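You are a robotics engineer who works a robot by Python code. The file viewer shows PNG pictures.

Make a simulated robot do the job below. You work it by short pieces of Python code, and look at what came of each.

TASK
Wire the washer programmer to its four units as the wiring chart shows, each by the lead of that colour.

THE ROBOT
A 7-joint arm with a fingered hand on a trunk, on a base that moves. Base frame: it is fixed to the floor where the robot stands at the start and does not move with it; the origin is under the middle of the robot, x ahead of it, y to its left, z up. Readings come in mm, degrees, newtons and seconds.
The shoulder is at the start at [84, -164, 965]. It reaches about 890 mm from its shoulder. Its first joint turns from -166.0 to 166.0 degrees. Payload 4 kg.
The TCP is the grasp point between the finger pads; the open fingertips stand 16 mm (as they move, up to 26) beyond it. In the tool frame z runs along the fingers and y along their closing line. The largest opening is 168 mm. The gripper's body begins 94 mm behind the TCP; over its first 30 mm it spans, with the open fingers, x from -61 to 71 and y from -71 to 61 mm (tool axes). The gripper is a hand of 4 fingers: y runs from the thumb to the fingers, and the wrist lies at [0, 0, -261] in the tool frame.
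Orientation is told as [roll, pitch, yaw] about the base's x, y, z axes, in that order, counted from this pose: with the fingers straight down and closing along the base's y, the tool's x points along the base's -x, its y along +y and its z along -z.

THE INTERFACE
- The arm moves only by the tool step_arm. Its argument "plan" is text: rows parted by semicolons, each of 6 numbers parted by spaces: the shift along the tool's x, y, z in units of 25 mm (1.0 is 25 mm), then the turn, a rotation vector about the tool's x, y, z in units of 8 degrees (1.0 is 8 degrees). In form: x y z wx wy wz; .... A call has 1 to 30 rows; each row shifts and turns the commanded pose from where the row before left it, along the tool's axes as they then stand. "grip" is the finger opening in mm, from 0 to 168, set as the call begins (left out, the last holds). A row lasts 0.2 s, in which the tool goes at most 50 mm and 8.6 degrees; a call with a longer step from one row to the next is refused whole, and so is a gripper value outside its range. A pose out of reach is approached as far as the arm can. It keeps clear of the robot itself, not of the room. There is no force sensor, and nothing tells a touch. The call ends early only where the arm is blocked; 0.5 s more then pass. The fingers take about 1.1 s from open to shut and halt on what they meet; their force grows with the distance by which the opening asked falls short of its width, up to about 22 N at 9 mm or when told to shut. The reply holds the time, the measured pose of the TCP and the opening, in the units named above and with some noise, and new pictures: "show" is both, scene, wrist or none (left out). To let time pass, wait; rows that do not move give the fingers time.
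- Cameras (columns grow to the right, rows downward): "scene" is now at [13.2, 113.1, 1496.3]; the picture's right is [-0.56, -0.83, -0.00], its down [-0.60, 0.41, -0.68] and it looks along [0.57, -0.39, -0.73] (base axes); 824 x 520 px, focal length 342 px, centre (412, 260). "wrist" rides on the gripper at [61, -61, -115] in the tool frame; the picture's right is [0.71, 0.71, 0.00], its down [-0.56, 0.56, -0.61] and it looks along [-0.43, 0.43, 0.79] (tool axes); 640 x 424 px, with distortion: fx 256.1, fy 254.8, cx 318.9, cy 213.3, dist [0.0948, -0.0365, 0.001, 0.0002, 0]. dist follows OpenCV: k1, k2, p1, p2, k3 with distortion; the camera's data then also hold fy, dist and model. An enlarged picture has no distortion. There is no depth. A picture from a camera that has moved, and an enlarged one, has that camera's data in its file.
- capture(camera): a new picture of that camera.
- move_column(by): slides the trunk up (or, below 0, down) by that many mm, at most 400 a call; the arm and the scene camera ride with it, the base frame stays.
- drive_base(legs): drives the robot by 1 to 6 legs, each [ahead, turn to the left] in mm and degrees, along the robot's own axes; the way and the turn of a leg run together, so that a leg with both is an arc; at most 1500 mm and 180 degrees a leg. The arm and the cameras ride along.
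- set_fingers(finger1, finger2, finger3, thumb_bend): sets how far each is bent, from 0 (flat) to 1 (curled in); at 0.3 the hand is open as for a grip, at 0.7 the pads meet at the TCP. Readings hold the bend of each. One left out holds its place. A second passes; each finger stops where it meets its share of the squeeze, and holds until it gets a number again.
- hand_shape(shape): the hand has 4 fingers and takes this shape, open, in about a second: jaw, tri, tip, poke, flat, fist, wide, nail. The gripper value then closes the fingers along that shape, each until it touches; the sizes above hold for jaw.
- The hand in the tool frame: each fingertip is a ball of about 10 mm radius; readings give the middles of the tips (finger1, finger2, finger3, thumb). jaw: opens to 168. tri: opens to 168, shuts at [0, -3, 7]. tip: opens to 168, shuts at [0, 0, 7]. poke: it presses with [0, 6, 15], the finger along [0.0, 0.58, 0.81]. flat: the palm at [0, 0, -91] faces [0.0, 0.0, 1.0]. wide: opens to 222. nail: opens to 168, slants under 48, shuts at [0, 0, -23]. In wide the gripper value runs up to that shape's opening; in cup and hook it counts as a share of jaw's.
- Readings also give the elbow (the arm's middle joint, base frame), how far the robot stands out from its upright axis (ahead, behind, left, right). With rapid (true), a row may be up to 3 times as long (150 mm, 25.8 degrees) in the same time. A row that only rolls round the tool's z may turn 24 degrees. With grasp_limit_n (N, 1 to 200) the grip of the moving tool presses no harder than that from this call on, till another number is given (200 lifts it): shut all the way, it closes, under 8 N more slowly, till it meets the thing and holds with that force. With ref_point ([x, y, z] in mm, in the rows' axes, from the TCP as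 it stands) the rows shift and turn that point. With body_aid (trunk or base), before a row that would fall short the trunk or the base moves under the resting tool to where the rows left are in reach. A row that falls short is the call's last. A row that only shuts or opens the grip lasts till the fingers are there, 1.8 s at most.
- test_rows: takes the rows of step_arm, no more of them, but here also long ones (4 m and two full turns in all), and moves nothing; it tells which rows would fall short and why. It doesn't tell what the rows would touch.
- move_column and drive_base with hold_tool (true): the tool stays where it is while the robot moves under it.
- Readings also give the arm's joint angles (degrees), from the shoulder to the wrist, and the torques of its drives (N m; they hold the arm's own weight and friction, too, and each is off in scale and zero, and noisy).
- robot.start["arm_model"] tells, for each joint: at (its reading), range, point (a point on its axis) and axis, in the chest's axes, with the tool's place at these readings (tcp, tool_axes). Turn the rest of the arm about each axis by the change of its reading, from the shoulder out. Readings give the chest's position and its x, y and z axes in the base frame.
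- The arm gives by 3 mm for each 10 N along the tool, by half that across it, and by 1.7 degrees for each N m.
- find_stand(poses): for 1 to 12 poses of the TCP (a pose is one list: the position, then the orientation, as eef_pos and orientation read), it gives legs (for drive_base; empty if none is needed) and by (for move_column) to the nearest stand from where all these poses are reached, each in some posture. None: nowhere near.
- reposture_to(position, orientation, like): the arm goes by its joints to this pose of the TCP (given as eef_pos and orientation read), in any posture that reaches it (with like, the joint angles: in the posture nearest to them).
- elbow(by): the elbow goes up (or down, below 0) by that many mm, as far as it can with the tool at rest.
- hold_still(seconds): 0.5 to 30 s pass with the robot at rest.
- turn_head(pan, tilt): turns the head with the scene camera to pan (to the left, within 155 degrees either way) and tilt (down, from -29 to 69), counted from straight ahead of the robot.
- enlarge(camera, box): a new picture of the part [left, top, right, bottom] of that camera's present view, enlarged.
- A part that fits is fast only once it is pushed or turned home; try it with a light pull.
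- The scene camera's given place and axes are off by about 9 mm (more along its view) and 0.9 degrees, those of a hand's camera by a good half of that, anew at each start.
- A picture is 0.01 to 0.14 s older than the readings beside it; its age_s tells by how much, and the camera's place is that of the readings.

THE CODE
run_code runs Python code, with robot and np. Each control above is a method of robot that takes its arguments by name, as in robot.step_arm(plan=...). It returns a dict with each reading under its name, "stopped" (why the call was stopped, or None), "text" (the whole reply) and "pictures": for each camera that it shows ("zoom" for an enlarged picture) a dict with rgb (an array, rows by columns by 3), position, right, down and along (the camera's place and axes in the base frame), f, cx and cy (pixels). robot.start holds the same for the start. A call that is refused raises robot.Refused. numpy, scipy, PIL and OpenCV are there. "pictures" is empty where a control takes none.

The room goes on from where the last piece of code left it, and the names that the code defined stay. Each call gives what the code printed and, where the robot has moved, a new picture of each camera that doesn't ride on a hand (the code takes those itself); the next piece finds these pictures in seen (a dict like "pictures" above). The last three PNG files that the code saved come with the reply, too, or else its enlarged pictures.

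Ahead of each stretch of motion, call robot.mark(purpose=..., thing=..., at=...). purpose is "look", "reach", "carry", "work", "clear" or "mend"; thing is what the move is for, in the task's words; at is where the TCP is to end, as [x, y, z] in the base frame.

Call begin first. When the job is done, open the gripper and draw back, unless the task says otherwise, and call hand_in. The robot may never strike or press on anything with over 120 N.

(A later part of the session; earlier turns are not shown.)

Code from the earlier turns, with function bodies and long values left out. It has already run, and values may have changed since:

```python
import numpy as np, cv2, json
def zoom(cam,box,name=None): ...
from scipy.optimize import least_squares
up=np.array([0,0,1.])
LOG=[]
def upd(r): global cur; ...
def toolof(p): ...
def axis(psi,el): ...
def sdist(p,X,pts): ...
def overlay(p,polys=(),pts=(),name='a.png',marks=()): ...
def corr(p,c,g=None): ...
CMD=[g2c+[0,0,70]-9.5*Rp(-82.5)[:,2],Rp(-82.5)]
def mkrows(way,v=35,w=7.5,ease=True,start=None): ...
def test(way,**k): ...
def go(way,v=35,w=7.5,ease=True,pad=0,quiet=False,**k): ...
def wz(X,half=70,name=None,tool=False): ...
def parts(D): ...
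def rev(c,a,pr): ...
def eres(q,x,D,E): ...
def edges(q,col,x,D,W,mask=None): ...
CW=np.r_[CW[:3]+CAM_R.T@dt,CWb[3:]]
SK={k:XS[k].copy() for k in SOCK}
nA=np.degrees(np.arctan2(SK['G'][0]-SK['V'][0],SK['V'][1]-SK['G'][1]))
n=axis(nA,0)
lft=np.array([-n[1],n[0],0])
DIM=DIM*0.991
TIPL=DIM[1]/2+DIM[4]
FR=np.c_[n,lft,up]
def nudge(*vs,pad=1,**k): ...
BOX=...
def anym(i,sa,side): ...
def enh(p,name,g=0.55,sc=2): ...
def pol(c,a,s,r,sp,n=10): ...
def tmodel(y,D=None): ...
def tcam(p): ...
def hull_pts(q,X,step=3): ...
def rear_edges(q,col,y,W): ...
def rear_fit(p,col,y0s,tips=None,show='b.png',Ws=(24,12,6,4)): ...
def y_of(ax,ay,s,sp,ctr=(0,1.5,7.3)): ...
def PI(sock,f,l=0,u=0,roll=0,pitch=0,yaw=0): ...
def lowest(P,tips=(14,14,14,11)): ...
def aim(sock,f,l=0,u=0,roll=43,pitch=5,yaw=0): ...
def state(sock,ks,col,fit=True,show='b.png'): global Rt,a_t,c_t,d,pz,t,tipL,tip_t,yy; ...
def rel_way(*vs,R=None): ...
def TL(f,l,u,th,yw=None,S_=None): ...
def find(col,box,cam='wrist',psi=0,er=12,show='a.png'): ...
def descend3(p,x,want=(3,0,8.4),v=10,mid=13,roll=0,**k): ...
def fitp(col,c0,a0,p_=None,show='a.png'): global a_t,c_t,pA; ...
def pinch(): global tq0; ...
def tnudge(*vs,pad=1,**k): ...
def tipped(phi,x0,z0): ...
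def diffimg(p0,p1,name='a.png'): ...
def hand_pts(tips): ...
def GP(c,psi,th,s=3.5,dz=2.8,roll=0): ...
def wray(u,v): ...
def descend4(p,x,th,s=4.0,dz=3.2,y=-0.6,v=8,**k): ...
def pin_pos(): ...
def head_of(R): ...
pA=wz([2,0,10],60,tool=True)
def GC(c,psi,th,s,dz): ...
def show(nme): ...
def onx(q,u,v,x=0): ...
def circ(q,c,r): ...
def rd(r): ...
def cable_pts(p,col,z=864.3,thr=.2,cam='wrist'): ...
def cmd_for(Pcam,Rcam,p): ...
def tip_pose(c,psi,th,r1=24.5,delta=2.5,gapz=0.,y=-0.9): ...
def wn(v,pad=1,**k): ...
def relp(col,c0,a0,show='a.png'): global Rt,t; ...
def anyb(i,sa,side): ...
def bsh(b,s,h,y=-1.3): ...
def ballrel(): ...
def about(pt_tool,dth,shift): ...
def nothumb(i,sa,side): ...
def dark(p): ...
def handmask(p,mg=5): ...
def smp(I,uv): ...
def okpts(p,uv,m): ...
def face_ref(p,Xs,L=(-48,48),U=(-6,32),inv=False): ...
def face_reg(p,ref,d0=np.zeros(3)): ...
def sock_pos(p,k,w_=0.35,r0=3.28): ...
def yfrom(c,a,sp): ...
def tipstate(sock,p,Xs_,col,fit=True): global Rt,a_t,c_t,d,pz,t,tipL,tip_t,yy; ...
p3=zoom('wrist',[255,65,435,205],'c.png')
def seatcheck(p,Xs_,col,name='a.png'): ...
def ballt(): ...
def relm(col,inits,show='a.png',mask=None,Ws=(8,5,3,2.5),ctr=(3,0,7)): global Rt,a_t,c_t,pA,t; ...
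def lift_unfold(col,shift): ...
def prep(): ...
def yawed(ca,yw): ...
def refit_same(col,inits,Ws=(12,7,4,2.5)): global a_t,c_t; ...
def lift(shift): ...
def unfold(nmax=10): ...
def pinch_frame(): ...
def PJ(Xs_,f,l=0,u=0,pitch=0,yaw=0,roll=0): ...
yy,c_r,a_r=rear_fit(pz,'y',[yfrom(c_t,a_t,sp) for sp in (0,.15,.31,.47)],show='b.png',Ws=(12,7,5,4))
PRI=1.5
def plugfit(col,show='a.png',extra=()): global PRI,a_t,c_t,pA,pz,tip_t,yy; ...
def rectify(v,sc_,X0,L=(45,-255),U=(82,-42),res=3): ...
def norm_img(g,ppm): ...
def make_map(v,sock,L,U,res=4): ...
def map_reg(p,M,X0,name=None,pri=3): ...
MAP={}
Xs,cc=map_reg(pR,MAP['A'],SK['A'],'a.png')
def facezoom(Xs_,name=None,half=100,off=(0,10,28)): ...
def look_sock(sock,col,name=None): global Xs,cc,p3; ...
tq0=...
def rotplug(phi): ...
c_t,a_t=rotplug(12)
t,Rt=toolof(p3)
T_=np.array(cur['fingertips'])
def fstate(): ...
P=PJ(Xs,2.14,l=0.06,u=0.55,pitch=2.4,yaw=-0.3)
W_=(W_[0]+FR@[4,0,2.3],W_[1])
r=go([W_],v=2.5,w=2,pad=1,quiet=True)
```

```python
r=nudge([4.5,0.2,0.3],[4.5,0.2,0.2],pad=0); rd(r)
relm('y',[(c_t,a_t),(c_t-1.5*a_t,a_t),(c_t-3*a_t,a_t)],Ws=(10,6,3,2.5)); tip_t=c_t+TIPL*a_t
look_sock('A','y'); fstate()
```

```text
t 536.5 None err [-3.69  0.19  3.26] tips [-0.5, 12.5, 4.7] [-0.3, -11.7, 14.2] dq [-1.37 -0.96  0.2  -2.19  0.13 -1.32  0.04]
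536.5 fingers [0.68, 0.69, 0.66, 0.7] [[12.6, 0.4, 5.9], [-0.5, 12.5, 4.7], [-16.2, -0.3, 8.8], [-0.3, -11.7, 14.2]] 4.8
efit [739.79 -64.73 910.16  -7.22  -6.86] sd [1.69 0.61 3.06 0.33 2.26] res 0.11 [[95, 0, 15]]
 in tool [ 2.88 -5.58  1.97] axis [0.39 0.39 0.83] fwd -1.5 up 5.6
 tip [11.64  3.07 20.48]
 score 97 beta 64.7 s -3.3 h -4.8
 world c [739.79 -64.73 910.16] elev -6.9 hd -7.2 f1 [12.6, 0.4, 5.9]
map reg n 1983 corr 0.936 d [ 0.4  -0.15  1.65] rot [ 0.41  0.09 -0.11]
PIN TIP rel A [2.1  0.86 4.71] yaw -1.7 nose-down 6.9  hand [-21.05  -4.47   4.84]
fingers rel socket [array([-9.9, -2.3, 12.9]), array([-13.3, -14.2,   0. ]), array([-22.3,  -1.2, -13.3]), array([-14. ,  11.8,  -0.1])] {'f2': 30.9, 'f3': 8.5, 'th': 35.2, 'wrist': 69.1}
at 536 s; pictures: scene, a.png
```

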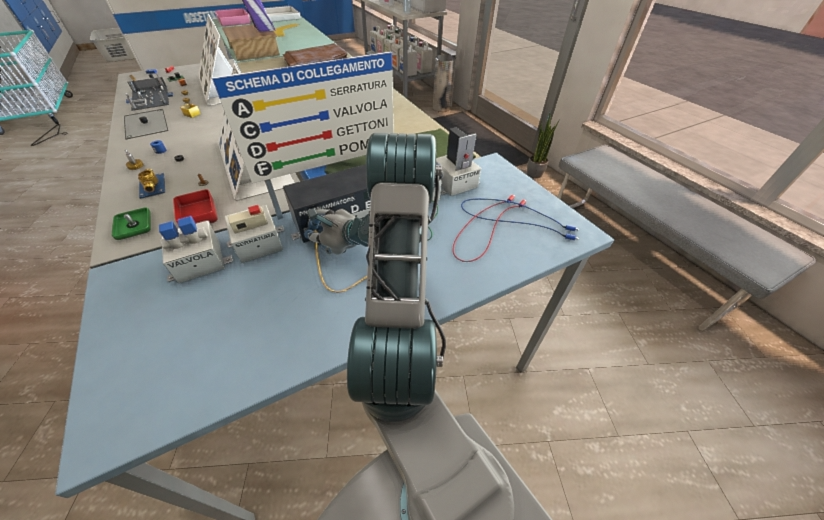

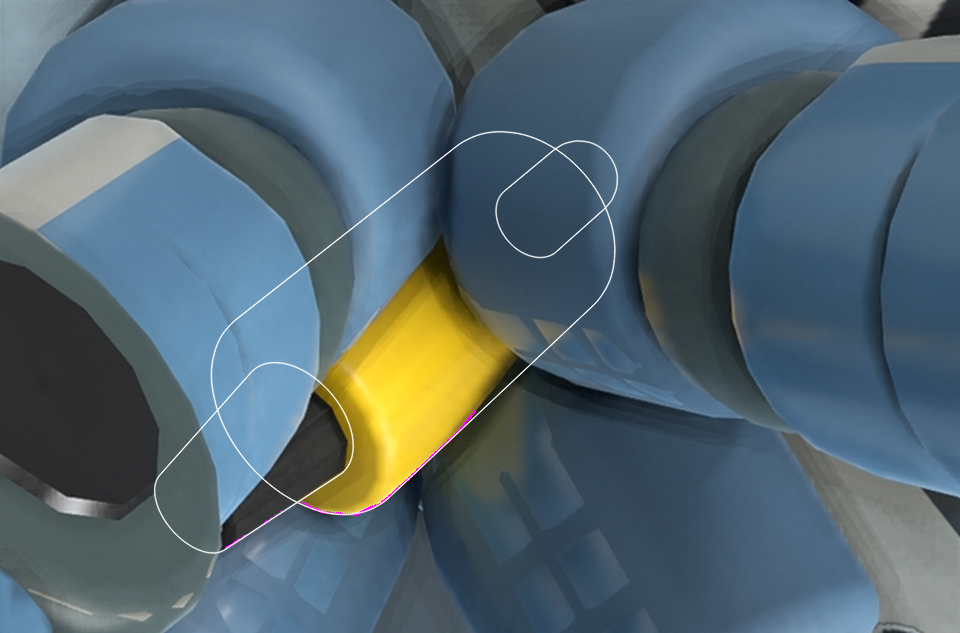

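```python
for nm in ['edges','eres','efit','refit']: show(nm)
def depthfit(p,Xs_,col,f0,yaw0=-1,pit0=4,lu=(0.06,0.55),name='a.png',Ws=(10,6,3,2.5)):
    q=corr(p,CW)
    def Y(z):
        aw=axis(nA+z[1],-z[2]); return np.r_[Xs_+FR@[z[0],lu[0]+z[3],lu[1]+z[4]]-TIPL*aw,nA+z[1],-z[2]]
    z=np.array([f0,yaw0,pit0,0,0.])
    for W_ in Ws:
        E=edges(q,col,Y(z),DIM,W_,anyb)
        s=least_squares(lambda z: np.r_[eres(q,Y(z),DIM,E),z[3:]/0.03],z,loss='cauchy'); z=s.x
    sd=np.sqrt(np.diag(np.linalg.inv(s.jac.T@s.jac)))*.3
    print('depth %.2f yaw %.1f nose-down %.1f'%tuple(z[:3]),z[3:],'sd',sd[:3],'n',len(s.fun),'rms',np.sqrt(np.mean(np.clip(s.fun,-2,2)**2)))
    y=Y(z); aw=axis(y[3],y[4])
    if name: overlay(q,[rev(y[:3],aw,pp) for pp in parts(DIM)],E,name)
    t,Rt=toolof(p); return z,Rt.T@(y[:3]-t),Rt.T@aw
for f0 in (3,4,5):
    try: z_,cc_,aa_=depthfit(pA,Xs,'y',f0,-1.5,6); print(cc_,aa_)
    except Exception as e: print('E',e)
```

```text
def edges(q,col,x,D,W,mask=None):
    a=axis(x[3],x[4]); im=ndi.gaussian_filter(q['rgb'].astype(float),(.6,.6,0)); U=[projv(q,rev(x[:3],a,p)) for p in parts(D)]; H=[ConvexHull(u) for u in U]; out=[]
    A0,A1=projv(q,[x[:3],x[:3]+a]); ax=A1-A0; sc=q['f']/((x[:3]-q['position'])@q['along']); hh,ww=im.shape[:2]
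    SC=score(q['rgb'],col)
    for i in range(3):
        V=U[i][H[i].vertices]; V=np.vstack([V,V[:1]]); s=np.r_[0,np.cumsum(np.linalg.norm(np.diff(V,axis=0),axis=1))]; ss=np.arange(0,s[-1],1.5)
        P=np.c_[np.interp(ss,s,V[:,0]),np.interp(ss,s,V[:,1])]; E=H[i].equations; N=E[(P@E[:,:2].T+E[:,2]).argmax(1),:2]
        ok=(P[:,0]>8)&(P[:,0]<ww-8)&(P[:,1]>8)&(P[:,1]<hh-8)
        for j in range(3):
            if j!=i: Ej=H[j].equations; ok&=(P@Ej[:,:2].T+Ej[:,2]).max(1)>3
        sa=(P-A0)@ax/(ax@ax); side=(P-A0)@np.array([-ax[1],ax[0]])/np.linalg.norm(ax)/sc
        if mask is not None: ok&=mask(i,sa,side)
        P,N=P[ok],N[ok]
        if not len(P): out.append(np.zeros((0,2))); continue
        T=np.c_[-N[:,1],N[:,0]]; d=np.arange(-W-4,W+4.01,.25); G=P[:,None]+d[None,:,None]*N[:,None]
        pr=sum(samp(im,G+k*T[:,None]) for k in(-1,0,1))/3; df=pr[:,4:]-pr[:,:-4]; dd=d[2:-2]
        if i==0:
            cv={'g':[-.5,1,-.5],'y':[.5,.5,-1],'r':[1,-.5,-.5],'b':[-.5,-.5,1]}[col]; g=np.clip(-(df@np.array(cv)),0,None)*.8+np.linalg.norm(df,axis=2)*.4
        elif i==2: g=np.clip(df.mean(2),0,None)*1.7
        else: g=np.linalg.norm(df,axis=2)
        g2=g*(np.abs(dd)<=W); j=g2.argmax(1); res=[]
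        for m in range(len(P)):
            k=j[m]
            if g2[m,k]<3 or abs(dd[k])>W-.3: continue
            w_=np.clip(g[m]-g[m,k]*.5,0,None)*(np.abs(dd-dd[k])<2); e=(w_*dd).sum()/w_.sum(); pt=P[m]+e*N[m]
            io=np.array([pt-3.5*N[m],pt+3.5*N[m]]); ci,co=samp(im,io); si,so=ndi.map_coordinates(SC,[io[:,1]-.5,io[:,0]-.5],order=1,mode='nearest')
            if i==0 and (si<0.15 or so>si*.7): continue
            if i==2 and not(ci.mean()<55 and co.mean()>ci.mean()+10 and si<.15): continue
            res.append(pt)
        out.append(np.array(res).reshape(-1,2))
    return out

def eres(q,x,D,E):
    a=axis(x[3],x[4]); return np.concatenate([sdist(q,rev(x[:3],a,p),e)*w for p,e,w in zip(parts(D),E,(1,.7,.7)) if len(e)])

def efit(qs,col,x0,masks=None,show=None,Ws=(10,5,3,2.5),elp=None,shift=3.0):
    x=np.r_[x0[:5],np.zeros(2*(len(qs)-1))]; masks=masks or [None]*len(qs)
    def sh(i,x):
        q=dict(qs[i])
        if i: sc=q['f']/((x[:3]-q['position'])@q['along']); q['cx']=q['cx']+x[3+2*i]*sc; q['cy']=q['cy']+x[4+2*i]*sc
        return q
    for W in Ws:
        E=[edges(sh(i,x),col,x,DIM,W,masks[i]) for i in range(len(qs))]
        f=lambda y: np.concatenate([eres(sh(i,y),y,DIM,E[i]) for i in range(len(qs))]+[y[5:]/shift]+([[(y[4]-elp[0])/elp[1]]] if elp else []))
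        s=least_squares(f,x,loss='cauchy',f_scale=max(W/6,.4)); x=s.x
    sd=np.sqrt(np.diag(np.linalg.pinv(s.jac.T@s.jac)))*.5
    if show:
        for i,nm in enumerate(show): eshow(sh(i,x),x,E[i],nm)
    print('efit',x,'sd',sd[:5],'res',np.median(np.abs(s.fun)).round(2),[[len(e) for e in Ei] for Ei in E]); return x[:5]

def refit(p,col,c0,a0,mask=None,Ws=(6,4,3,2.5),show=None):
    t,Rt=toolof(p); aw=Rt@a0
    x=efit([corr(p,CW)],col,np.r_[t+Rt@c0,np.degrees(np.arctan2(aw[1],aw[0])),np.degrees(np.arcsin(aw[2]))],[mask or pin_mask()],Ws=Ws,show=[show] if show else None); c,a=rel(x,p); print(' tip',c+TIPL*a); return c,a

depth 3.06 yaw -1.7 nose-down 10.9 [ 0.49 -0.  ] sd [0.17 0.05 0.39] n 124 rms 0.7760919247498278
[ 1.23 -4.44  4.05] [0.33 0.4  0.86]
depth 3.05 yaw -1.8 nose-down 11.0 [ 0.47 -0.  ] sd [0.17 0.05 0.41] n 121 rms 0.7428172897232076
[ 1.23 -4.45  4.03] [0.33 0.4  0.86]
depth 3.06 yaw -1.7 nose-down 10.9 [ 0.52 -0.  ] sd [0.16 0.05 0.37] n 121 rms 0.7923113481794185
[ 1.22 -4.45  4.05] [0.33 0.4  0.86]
at 536 s; pictures: a.png
```

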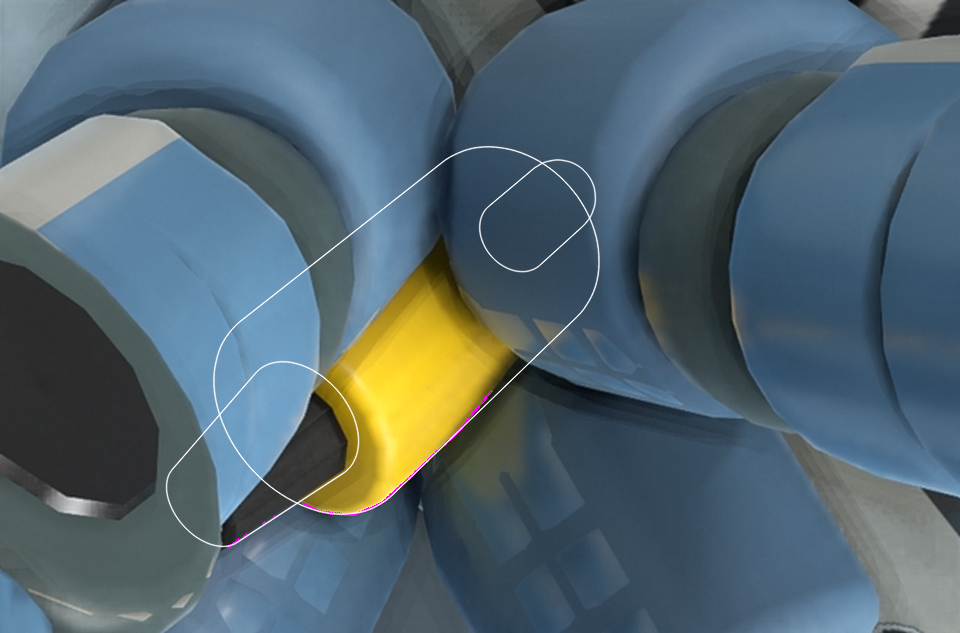

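```python
robot.mark(purpose='mend',thing='yellow plug',at=[float(v) for v in CMD[0]-7*n])
c_t,a_t=cc_,aa_
r=nudge([-3.5,0,0],[-3.5,0,0],pad=1); rd(r)
pA=wz([3,0,7],55,tool=True); p3=facezoom(Xs); Xs,cc=map_reg(p3,MAP['A'],Xs)
for f0 in (1,3):
    z_,cc_,aa_=depthfit(pA,Xs,'y',f0,-1.5,9); print(cc_,aa_)
t,Rt=toolof(p3); print('hand',FR.T@(t-Xs)); fstate()
```

```text
t 537.2 None err [ 2.16 -0.32  3.76] tips [0.0, 13.1, 5.0] [-0.3, -11.7, 14.2] dq [-0.98 -0.61  0.96  1.05 -0.13  0.54  0.05]
537.2 fingers [0.68, 0.69, 0.66, 0.7] [[15.2, 0.3, 6.9], [0.0, 13.1, 5.0], [-14.6, -0.2, 10.0], [-0.3, -11.7, 14.2]] 5.3
map reg n 1927 corr 0.941 d [-1.05  0.46 -1.36] rot [0.43 0.06 0.31]
depth 0.08 yaw -1.4 nose-down 16.7 [1.04 0.  ] sd [0.14 0.03 0.28] n 152 rms 0.8687372588775865
[ 2.72 -5.94  1.9 ] [0.23 0.4  0.89]
depth 0.29 yaw -1.3 nose-down 16.2 [1.03 0.  ] sd [0.13 0.03 0.28] n 154 rms 0.8866761695126117
[ 2.65 -5.83  2.1 ] [0.24 0.4  0.89]
hand [-22.05  -4.67   4.47]
fingers rel socket [array([-8.9, -1.9, 14.3]), array([-13.6, -14.9,  -0.1]), array([-21.5,  -1.1, -12.8]), array([-14.9,  11.5,  -0.5])] {'f2': 29.2, 'f3': 6.7, 'th': 33.5, 'wrist': 67.3}
at 537 s; pictures: scene, a.png
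```

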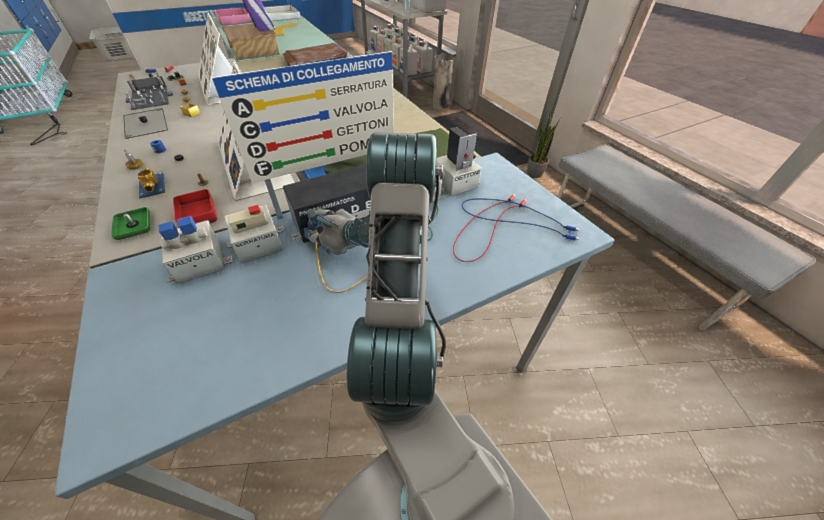

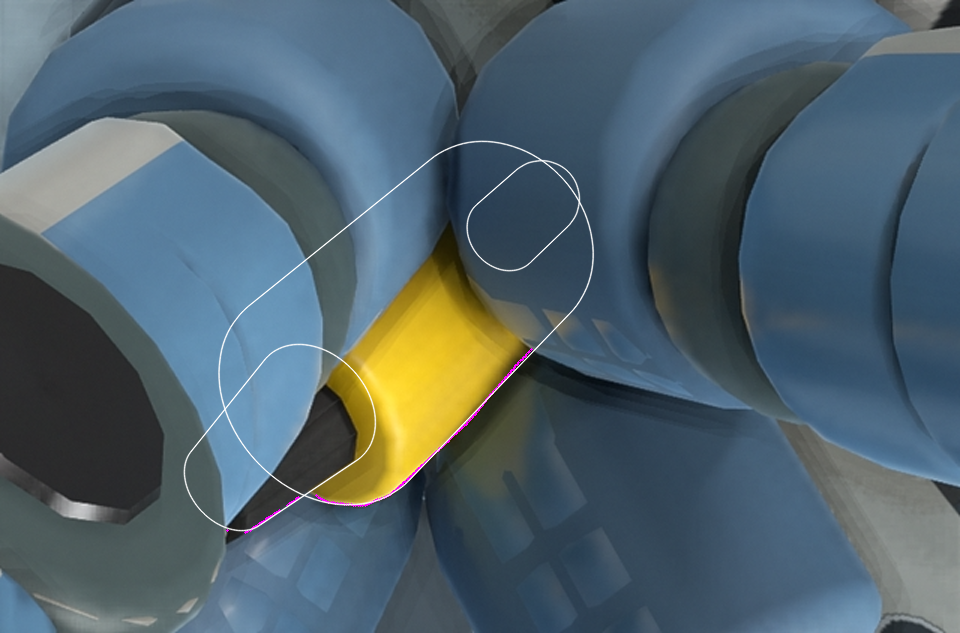

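```python
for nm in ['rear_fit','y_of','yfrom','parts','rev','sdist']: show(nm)
print(DIM)
pz=wz([0,-4,-3],28,'b.png',tool=True)
za_=zoom('scene',[290,205,370,285],'c.png')
```

```text
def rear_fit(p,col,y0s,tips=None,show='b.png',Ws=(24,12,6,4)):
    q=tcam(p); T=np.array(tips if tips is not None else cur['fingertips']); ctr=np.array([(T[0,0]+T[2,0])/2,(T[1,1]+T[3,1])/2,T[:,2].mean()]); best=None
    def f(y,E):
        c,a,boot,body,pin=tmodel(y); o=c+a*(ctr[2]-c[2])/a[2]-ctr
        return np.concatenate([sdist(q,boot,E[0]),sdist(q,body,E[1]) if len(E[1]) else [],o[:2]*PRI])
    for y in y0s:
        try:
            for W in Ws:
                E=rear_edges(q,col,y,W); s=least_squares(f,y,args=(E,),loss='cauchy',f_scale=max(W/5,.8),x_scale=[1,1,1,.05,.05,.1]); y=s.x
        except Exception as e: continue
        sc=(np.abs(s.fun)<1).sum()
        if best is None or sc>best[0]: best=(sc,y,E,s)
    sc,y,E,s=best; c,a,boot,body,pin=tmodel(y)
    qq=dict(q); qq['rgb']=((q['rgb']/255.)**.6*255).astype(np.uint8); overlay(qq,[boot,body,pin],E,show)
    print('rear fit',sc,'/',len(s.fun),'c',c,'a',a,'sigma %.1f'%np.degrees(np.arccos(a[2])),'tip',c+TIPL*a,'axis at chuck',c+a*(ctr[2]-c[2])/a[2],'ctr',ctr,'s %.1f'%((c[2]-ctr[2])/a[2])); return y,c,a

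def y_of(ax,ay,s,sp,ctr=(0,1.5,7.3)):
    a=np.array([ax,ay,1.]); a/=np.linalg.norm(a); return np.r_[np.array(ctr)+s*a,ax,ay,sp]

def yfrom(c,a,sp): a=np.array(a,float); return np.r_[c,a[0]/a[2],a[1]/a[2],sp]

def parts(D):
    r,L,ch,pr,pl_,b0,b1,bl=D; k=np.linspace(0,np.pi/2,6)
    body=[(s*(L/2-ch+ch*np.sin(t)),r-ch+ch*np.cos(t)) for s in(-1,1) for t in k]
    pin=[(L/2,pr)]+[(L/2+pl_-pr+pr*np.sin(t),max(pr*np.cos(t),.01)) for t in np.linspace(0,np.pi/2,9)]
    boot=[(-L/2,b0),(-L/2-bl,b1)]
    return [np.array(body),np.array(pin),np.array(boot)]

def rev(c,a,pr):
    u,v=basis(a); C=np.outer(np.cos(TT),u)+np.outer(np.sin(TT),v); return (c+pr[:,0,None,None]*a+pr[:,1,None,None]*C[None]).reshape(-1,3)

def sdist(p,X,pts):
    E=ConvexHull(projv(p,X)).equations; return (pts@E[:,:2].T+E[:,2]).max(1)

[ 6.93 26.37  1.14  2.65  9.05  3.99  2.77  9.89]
at 537 s; pictures: b.png, c.png
```

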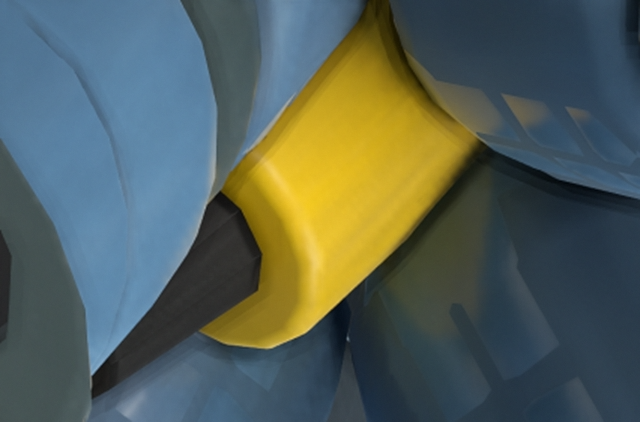

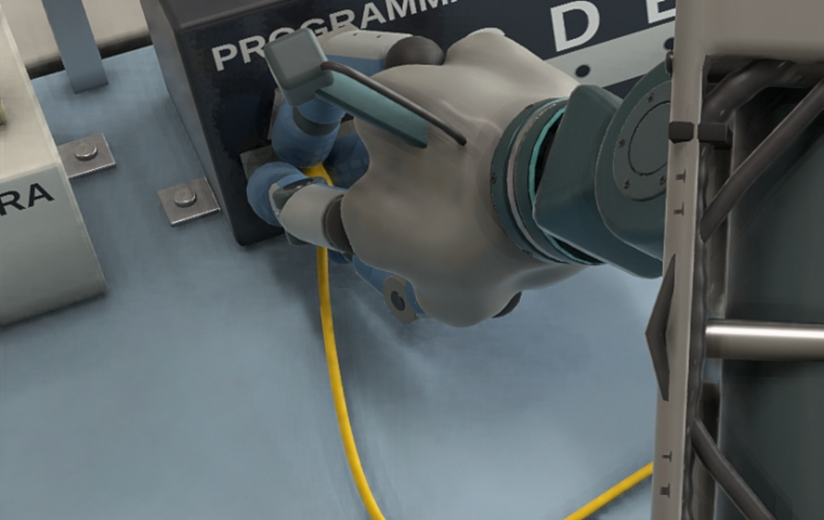

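```python
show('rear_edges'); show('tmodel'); print(PRI, yy)
q=tcam(pz); t,Rt=toolof(pz)
def Yw(z,lu=(0.06,0.4)):
    aw=axis(nA+z[1],-z[2]); c=Xs+FR@[z[0],lu[0]+z[3],lu[1]+z[4]]-TIPL*aw; return yfrom(Rt.T@(c-t),Rt.T@aw,z[5])
res=[]
for f0 in (2,3.5,5):
  for p0 in (3,8):
    for sp in (0,.25):
        z=np.array([f0,-1,p0,0,0,sp])
        try:
            for W_ in (24,12,6,4):
                E=rear_edges(q,'y',Yw(z),W_)
                def f(z):
                    c,a,boot,body,pin=tmodel(Yw(z)); return np.concatenate([sdist(q,boot,E[0]),sdist(q,body,E[1]) if len(E[1]) else [],z[3:5]/0.05])
                s=least_squares(f,z,loss='cauchy',f_scale=max(W_/5,.8),x_scale=[1,1,1,.3,.3,.1]); z=s.x
            res.append(((np.abs(s.fun)<1).sum(),z,E)); print(res[-1][0],len(s.fun),z)
        except Exception as ex: print('x',ex)
sc,z,E=max(res,key=lambda r:r[0]); c,a,boot,body,pin=tmodel(Yw(z)); overlay(q,[boot,body,pin],E,'a.png'); print(z,c,a)
```

```text
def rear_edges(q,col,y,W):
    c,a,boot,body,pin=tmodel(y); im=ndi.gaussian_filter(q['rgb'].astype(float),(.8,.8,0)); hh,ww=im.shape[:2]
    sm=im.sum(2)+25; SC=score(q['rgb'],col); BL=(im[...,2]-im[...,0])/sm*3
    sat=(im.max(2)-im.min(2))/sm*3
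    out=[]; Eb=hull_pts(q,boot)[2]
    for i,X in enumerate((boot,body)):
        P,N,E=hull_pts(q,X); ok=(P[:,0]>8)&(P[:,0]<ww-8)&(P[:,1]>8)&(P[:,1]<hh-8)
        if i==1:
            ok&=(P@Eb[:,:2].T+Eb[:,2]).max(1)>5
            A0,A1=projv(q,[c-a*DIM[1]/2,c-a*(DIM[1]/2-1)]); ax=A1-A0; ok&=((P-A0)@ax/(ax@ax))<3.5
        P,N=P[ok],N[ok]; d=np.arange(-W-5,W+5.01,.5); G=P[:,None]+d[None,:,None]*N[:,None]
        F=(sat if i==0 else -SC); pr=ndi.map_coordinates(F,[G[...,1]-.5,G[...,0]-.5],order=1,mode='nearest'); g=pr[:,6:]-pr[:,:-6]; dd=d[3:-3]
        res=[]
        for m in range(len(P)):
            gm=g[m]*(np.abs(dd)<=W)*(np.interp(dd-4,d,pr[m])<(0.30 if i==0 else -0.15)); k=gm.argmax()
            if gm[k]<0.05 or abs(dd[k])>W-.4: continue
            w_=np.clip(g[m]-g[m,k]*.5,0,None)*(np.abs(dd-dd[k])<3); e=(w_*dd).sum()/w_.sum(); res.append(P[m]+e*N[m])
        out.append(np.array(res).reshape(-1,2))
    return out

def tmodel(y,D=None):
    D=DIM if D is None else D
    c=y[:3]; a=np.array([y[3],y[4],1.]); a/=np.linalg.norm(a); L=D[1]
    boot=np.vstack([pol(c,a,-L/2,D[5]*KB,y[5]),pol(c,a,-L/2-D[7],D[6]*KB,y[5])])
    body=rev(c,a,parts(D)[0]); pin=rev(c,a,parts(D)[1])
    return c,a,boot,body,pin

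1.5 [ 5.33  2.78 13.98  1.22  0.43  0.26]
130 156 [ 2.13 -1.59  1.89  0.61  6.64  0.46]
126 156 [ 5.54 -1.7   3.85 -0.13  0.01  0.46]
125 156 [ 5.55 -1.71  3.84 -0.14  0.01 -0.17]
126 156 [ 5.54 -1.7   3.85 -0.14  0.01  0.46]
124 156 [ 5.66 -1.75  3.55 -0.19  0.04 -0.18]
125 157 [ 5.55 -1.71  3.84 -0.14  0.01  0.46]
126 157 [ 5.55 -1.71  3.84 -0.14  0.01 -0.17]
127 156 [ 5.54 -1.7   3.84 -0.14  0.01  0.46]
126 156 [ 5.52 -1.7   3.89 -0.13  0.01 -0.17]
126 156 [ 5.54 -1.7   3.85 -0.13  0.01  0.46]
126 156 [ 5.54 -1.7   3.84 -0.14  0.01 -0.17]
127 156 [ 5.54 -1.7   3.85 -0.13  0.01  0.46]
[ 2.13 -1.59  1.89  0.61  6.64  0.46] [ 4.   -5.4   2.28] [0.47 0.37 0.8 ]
at 537 s; pictures: a.png
```

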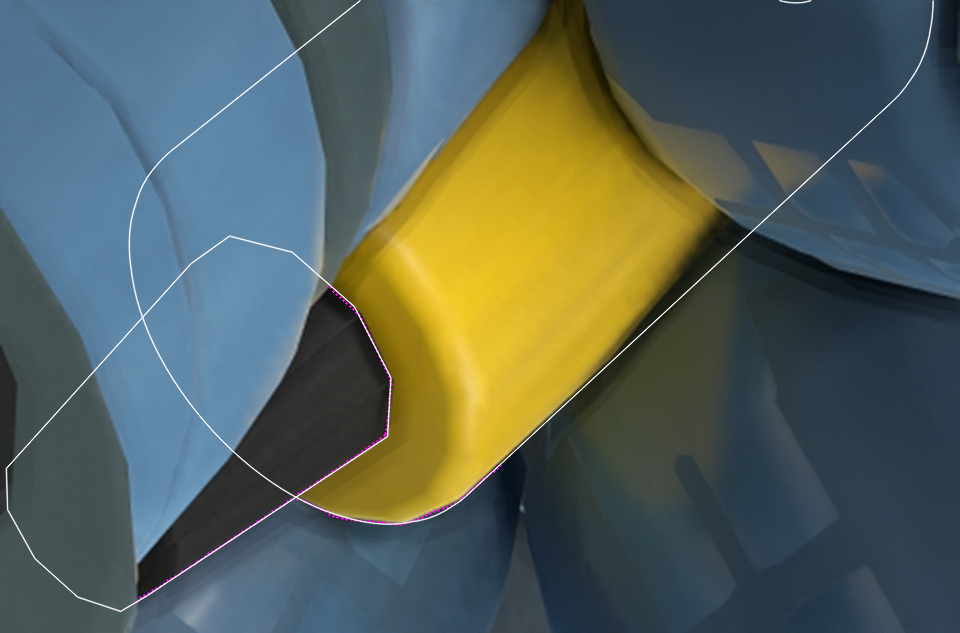

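```python
z=[r_[1] for r_ in res if abs(r_[1][4])<.1][0]; c_t,a_t,_,_,_=tmodel(Yw(z)); tip_t=c_t+TIPL*a_t; zA=z.copy(); print(c_t,a_t)
last=None
for L_ in LOG:
    if L_['clock']>440:
        k=(tuple(np.round(L_['fingertips'][1],0)),tuple(np.round(L_['fingertips'][3],0)))
        if k!=last: print(L_['clock'],L_['shape'],L_['bend'],L_['fingertips'])
        last=k
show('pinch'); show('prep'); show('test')
```

```text
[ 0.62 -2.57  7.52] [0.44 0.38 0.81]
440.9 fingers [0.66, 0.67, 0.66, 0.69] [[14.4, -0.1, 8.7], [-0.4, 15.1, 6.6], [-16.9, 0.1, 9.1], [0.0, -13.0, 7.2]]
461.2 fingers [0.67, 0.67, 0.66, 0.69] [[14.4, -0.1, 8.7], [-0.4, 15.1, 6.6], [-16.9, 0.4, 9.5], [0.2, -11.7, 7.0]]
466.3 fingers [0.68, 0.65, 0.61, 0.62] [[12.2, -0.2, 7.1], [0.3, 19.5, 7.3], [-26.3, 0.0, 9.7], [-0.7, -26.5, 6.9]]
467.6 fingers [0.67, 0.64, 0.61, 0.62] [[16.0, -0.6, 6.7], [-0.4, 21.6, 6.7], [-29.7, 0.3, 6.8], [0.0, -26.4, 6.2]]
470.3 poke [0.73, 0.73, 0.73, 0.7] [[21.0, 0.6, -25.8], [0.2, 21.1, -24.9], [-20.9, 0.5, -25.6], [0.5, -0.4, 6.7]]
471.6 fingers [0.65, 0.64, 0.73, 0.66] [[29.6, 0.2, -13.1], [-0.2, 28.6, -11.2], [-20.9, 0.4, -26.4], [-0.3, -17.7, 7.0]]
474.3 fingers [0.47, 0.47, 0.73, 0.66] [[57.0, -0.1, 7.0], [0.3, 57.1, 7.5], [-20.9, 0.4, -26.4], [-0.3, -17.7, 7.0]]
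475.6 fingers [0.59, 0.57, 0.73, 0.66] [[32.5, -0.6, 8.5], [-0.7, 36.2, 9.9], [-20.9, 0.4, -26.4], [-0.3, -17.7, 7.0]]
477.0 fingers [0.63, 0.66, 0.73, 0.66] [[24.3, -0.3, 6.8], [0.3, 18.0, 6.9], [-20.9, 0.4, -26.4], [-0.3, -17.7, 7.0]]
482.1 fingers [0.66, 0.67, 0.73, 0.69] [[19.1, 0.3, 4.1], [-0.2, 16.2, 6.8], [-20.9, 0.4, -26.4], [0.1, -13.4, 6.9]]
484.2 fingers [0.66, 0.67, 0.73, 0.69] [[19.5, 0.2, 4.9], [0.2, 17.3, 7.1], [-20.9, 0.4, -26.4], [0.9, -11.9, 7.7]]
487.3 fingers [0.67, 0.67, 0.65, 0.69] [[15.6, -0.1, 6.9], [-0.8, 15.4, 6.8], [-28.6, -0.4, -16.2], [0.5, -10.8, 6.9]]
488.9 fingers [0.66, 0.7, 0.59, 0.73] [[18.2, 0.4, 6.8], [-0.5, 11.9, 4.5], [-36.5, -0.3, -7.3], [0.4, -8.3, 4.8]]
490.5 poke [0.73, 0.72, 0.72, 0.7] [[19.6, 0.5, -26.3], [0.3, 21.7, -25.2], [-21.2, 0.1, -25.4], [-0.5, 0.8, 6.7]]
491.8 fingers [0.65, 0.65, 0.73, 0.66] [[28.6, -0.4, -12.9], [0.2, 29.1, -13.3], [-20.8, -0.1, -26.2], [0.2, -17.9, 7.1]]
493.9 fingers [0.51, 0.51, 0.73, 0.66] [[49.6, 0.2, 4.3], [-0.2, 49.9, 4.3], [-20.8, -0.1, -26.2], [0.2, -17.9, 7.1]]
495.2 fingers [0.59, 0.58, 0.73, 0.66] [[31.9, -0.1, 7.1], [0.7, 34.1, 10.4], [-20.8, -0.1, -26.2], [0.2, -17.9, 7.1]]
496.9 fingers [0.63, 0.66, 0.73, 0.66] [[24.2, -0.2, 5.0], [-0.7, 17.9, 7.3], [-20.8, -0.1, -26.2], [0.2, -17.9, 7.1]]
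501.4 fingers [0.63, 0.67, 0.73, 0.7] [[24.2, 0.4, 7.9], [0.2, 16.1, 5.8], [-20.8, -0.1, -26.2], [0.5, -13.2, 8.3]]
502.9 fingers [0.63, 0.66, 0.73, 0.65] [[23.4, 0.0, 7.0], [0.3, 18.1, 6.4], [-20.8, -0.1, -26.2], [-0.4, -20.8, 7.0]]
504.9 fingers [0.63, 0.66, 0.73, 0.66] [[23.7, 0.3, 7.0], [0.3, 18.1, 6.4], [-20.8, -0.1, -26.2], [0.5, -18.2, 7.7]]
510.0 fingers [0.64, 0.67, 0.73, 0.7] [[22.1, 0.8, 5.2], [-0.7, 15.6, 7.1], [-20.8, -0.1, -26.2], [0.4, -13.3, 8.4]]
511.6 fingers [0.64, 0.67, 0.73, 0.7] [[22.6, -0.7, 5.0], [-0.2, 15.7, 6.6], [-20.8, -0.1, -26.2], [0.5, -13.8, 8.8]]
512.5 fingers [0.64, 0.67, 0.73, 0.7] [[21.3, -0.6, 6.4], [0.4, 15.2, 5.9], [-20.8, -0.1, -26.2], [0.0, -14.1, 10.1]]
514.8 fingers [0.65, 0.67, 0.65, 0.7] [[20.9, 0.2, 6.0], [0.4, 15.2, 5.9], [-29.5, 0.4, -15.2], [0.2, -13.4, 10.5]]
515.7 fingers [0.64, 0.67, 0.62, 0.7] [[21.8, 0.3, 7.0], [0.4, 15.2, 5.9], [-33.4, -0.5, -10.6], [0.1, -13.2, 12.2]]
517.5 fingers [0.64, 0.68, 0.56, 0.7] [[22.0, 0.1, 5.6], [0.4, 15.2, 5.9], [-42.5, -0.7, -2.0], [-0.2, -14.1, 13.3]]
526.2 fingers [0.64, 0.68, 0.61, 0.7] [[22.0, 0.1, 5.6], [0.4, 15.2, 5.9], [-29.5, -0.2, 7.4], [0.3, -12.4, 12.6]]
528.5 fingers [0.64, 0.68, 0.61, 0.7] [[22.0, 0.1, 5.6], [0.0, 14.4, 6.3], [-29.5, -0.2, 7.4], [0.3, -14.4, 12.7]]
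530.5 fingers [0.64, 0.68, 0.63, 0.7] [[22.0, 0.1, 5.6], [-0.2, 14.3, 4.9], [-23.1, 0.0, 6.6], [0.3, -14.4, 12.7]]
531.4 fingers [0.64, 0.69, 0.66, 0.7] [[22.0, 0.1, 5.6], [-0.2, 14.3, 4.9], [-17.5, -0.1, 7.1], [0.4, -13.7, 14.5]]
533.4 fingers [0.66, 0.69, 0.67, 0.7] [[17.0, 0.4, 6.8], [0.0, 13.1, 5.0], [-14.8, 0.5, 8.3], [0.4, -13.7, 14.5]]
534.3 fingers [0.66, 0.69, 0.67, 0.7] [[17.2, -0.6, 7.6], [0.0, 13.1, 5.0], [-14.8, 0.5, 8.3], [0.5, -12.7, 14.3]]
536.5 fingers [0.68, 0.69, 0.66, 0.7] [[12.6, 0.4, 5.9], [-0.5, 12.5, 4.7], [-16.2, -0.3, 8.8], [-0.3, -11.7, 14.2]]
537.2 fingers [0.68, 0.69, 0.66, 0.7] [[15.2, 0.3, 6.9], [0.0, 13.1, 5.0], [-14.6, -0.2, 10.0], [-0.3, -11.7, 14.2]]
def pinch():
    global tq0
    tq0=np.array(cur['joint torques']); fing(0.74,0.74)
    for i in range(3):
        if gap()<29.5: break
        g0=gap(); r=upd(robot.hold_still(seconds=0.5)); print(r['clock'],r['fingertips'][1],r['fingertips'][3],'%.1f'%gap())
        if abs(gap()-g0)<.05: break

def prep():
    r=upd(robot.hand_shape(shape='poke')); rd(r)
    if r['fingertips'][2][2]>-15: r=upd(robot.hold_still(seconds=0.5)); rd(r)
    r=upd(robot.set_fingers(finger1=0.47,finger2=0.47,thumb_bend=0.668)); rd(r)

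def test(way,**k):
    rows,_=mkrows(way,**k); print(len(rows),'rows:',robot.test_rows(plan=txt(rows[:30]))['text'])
at 537 s; pictures: none, as the robot has not moved
```

```python
def PS(Xs_,depth,s,beta=55,h=0,l=0,yaw=0,pitch=0):
    """hand pose square to a plug whose pin is `depth` in: pinch centre s behind the plug's middle, h above, l left"""
    aw=axis(nA+yaw,-pitch); e1=up-aw*(aw@up); e1/=np.linalg.norm(e1); b=np.radians(beta); a=np.array([np.cos(b),0,np.sin(b)]); u=np.array([np.sin(b),0,-np.cos(b)])
    R=np.c_[aw,e1,np.cross(aw,e1)]@np.c_[a,u,np.cross(a,u)].T
    return (Xs_+depth*n-(TIPL+s)*aw+h*e1+l*lft-R@[0,0,7.],R)
def plugclear(P,T_,depth,Xs_):
    out=[]
    for x in T_:
        v=FR.T@(P[0]+P[1]@np.array(x,float)-Xs_); f=v[0]-depth; rr=np.hypot(v[1],v[2])
        db=np.hypot(max(0,-35.42-f,f+9.05),max(0,rr-6.93)); dbo=np.hypot(max(0,-45.3-f,f+35.42),max(0,rr-3.6))
        out.append(round(min(db,dbo),1))
    return out
t,Rt=toolof(p3); P0=(t+FR@[-1,0,-1.5],Rt); P1=(P0[0]+FR@[-3,0,3.5],Rt); P2=PS(Xs,5.5,20,55,h=4.5,yaw=-0.5)
To=[[16.5,0,7],[0,20.5,7],[-26.8,0,8],[0,-22,7]]
rows,ps=mkrows([P1,P2],v=4,w=3,ease=False,start=P0)
print('start',plugclear(P0,To,5.5,Xs))
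for P in ps: print(plugclear(P,To,5.5,Xs),lowest(P,(16.5,20.5,27,22))['f3'],np.round(FR.T@(P[0]+P[1]@[16.5,0,7]-Xs),1))
P3=PS(Xs,5.5,20,55); print(plugclear(P3,[[25,0,7],[0,17.5,7],[-26.8,0,8],[0,-17.5,7]],5.5,Xs),lowest(P3,(25,14,27,14)))
W1=cmd_for(*P1,p3); W2=cmd_for(*P2,p3)
test([W1,W2,cmd_for(*PS(Xs,22,20,55),p3)],v=8,w=5)
```

```text
start [np.float64(7.1), np.float64(14.4), np.float64(17.2), np.float64(11.7)]
[np.float64(10.1), np.float64(14.0), np.float64(14.4), np.float64(12.5)] 3.6 [-11.8  -1.6  17. ]
[np.float64(10.6), np.float64(14.1), np.float64(14.4), np.float64(13.1)] 5.2 [-13.8  -1.3  17.5]
[np.float64(10.6), np.float64(14.1), np.float64(15.0), np.float64(13.7)] 6.5 [-15.6  -1.1  17.5]
[np.float64(10.7), np.float64(14.1), np.float64(16.0), np.float64(14.2)] 7.8 [-17.5  -0.8  17.6]
[np.float64(10.7), np.float64(14.1), np.float64(15.9), np.float64(14.8)] 9.0 [-19.4  -0.6  17.7]
[np.float64(10.8), np.float64(14.0), np.float64(16.1), np.float64(15.4)] 10.2 [-21.4  -0.3  17.7]
[np.float64(10.9), np.float64(14.0), np.float64(16.6), np.float64(16.0)] 11.3 [-23.3  -0.1  17.8]
[np.float64(11.0), np.float64(14.4), np.float64(17.4), np.float64(16.6)] 12.3 [-25.3   0.1  17.9]
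[np.float64(11.1), np.float64(15.4), np.float64(18.4), np.float64(17.2)] 12.8 [-27.3   0.3  18. ]
[np.float64(13.5), np.float64(12.6), np.float64(22.1), np.float64(12.6)] {'f2': 30.4, 'f3': 8.3, 'th': 30.4, 'wrist': 79.6}
9 rows: every row is in reach
fingertips at the last pose, as now bent (base frame): [[747.0, -65.0, 911.0], [736.0, -77.0, 900.0], [732.0, -64.0, 885.0], [745.0, -53.0, 895.0]]
at 537 s; pictures: scene
```

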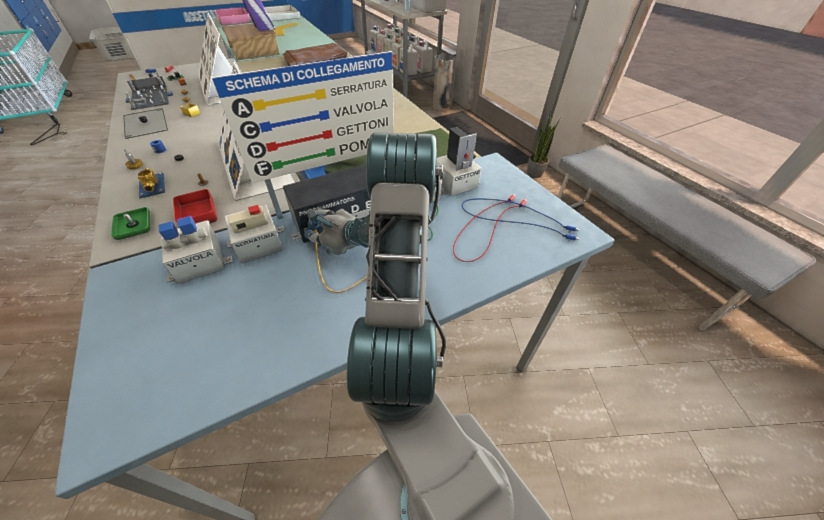

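```python
r=upd(robot.set_fingers(finger1=0.672,finger2=0.65,finger3=0.63,thumb_bend=0.643)); rd(r)
pA=wz([3,0,7],55,'b.png',tool=True); p3=facezoom(Xs); Xs,cc=map_reg(p3,MAP['A'],Xs)
z_,cc_,aa_=depthfit(pA,Xs,'y',5.5,-1,1,lu=(0.06,0.4)); print(cc_,aa_)
t,Rt=toolof(p3); print('hand',FR.T@(t-Xs),'err',FR.T@(np.array(r['eef_pos'])-CMD[0])); fstate()
```

```text
538.5 fingers [0.68, 0.65, 0.63, 0.68] [[14.4, -0.1, 7.1], [-0.2, 20.9, 6.3], [-23.3, 0.2, 8.0], [-0.2, -24.3, 11.6]] 12.9
map reg n 1884 corr 0.965 d [ 0.92 -0.85  0.39] rot [ 0.24 -0.11 -0.01]
depth 5.07 yaw -1.9 nose-down -0.8 [-0. -0.] sd [0.02 0.02 0.08] n 338 rms 0.45925203625321653
[-0.13 -2.03  7.89] [0.51 0.37 0.77]
hand [-22.66  -4.08   3.61] err [1.92 0.06 3.46]
fingers rel socket [array([-9.8, -0.9, 12.7]), array([-10.6, -21. ,  -3.1]), array([-28. ,  -1.9, -20.3]), array([-21.8,  22.8,   2. ])] {'f2': 28.7, 'f3': 6.5, 'th': 33.0, 'wrist': 67.2}
at 538 s; pictures: scene, b.png, a.png
```

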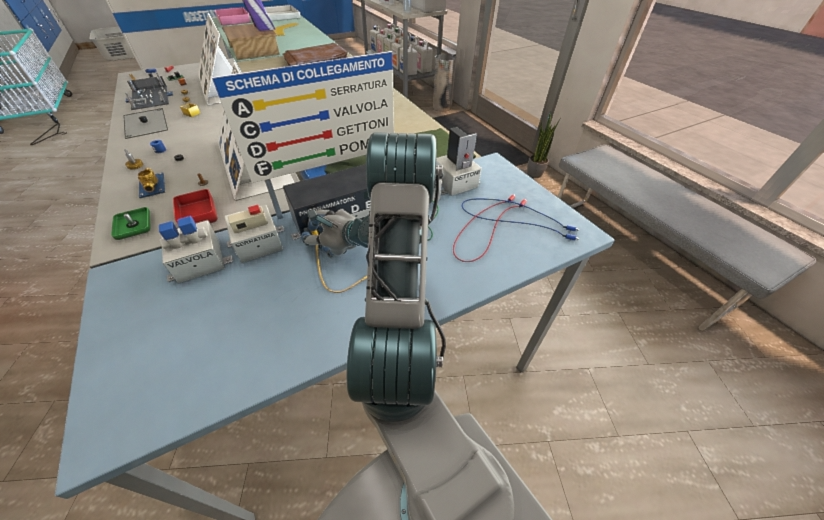

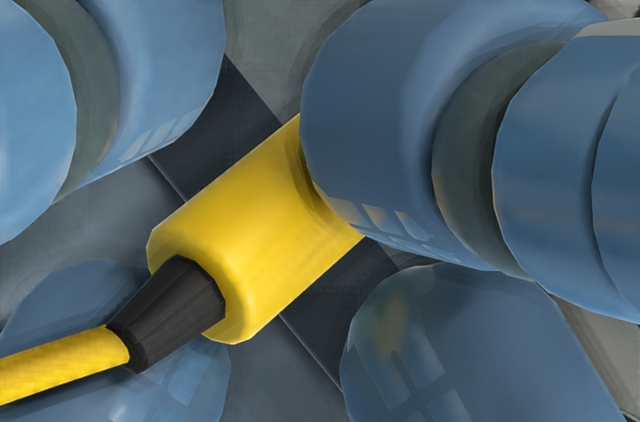

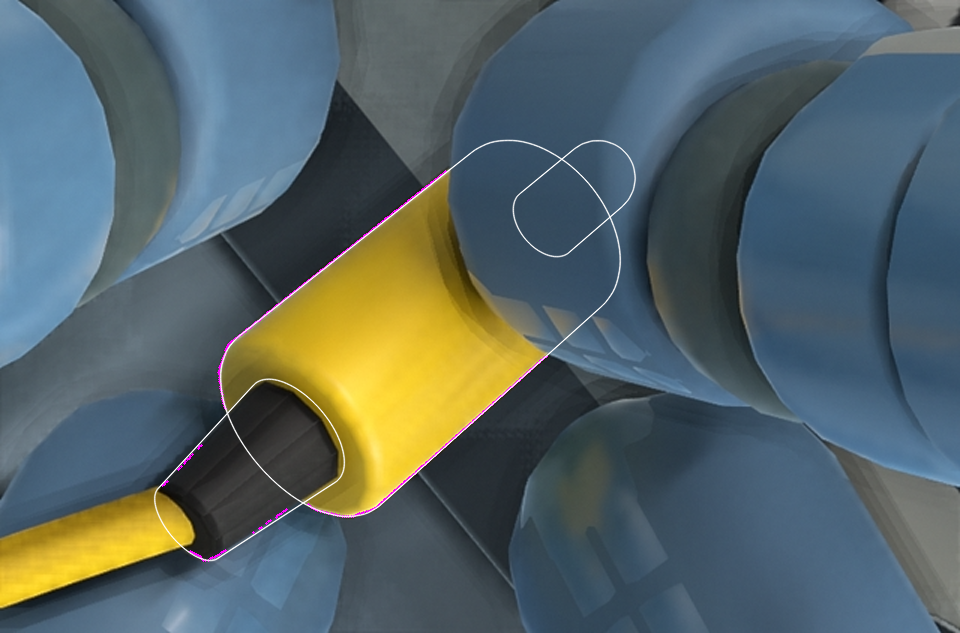

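```python
P1=(t+FR@[-2,0,4.2],Rt); P2=PS(Xs,5.1,20.5,55,h=5,yaw=-0.7)
W1=cmd_for(*P1,p3); W2=cmd_for(*P2,p3)
W1=(W1[0]+FR@[0,0,1],W1[1]); W2=(W2[0]+FR@[0,0,1],W2[1])
robot.mark(purpose='mend',thing='yellow plug',at=[float(v) for v in W2[0]])
r=go([W1,W2],v=4.5,w=4.5,pad=1); rd(r)
pA=wz([8,0,16],60,'b.png',tool=True); p3=facezoom(Xs); Xs,cc=map_reg(p3,MAP['A'],Xs)
z_,cc_,aa_=depthfit(pA,Xs,'y',5.1,-1,0,lu=(0.06,0.4)); print(cc_,aa_)
t,Rt=toolof(p3); print('hand',FR.T@(t-Xs),'want',FR.T@(P2[0]-Xs),'err',FR.T@(np.array(r['eef_pos'])-CMD[0])); fstate()
```

```text
t 540.7 err [ 0.27 -0.28  0.56] [-0.01  0.43 -0.06] q [-18.6, 41.2, 28.1, 128.1, -15.0, -28.8, 73.3] 
 bend [0.67, 0.65, 0.63, 0.64] tips [-0.4, 20.8, 6.9] [1.0, -21.1, 7.1] chest z 1090.0
540.7 fingers [0.67, 0.65, 0.63, 0.64] [[15.7, 0.2, 5.6], [-0.4, 20.8, 6.9], [-24.3, -0.4, 7.4], [1.0, -21.1, 7.1]] 12.2
map reg n 4450 corr 0.937 d [-0.12  0.94  0.33] rot [ 0.25 -0.11  0.15]
depth 6.02 yaw -0.5 nose-down -3.4 [0.2  0.29] sd [0.05 0.08 0.17] n 290 rms 0.3718978287592953
[ 8.94 -1.11 27.36] [0.62 0.   0.78]
hand [-43.67  -0.44   7.9 ] want [-43.24  -0.34   8.68] err [ 0.3  -0.25  0.56]
fingers rel socket [array([-30. ,  -0.8,  17.5]), array([-38.4, -21.3,   3.5]), array([-51.7,   0.1, -16.2]), array([-37.1,  20.6,   4.7])] {'f2': 35.0, 'f3': 18.0, 'th': 35.0, 'wrist': 84.8}
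at 541 s; pictures: scene, b.png, a.png
```

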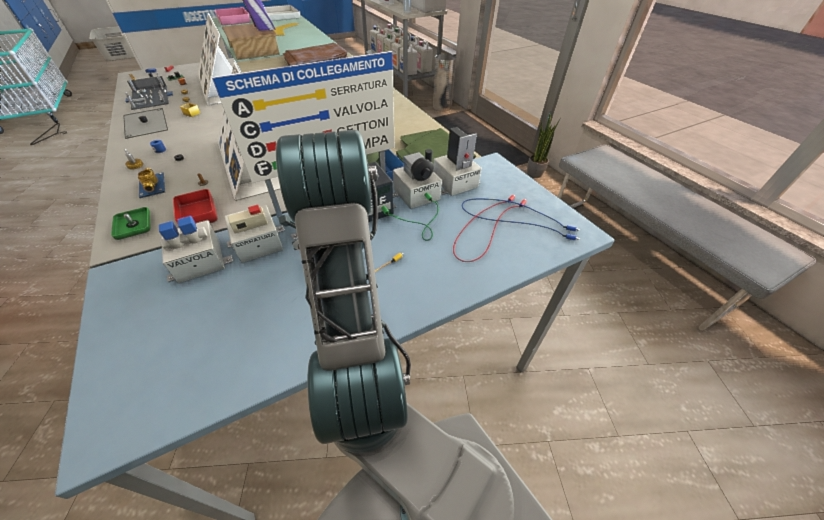

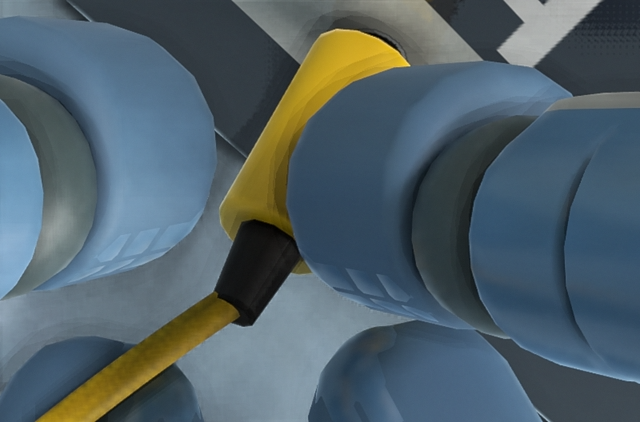

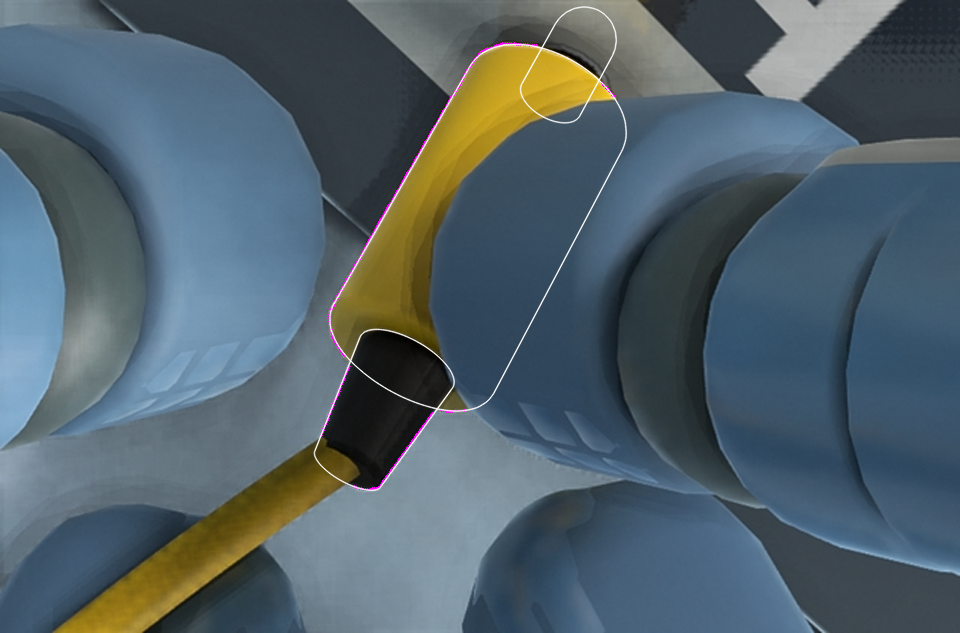

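```python
r=upd(robot.set_fingers(finger1=0.62,finger2=0.665,thumb_bend=0.665)); rd(r)
r=nudge([0.6,0.3,-2.4],[0.6,0.2,-2.4],pad=1); rd(r)
p3=facezoom(Xs); Xs,cc=map_reg(p3,MAP['A'],Xs); fstate()
pA=wz([8,0,16],60,'b.png',tool=True); z_,cc_,aa_=depthfit(pA,Xs,'y',5.7,-1,-3,lu=(0.06,0.4)); print(cc_,aa_)
```

```text
541.5 fingers [0.62, 0.66, 0.63, 0.66] [[25.7, 0.2, 6.1], [-0.5, 17.6, 7.1], [-24.3, -0.4, 7.4], [-0.2, -17.5, 7.4]] 16.7
t 542.5 None err [ 1.46 -0.22 -0.14] tips [-0.5, 17.6, 7.1] [-0.2, -17.5, 7.4] dq [-0.4  -0.14  0.88 -0.26  0.84 -0.32  0.05]
542.5 fingers [0.62, 0.66, 0.63, 0.66] [[25.9, 0.0, 7.1], [-0.5, 17.6, 7.1], [-24.3, -0.4, 7.4], [-0.2, -17.5, 7.4]] 17.1
map reg n 3496 corr 0.971 d [-0.84  0.14  0.29] rot [ 0.24 -0.11  0.05]
fingers rel socket [array([-21.3,  -0.5,  20.6]), array([-36.7, -17.9,  -1. ]), array([-50. ,   0.2, -20.6]), array([-36. ,  17.2,  -0.9])] {'f2': 30.9, 'f3': 14.0, 'th': 31.0, 'wrist': 80.8}
depth 5.52 yaw -1.1 nose-down -1.9 [0.39 0.62] sd [0.03 0.05 0.1 ] n 354 rms 0.43218295855972344
[11.97 -1.33 22.56] [0.61 0.01 0.8 ]
at 542 s; pictures: scene, b.png, a.png
```

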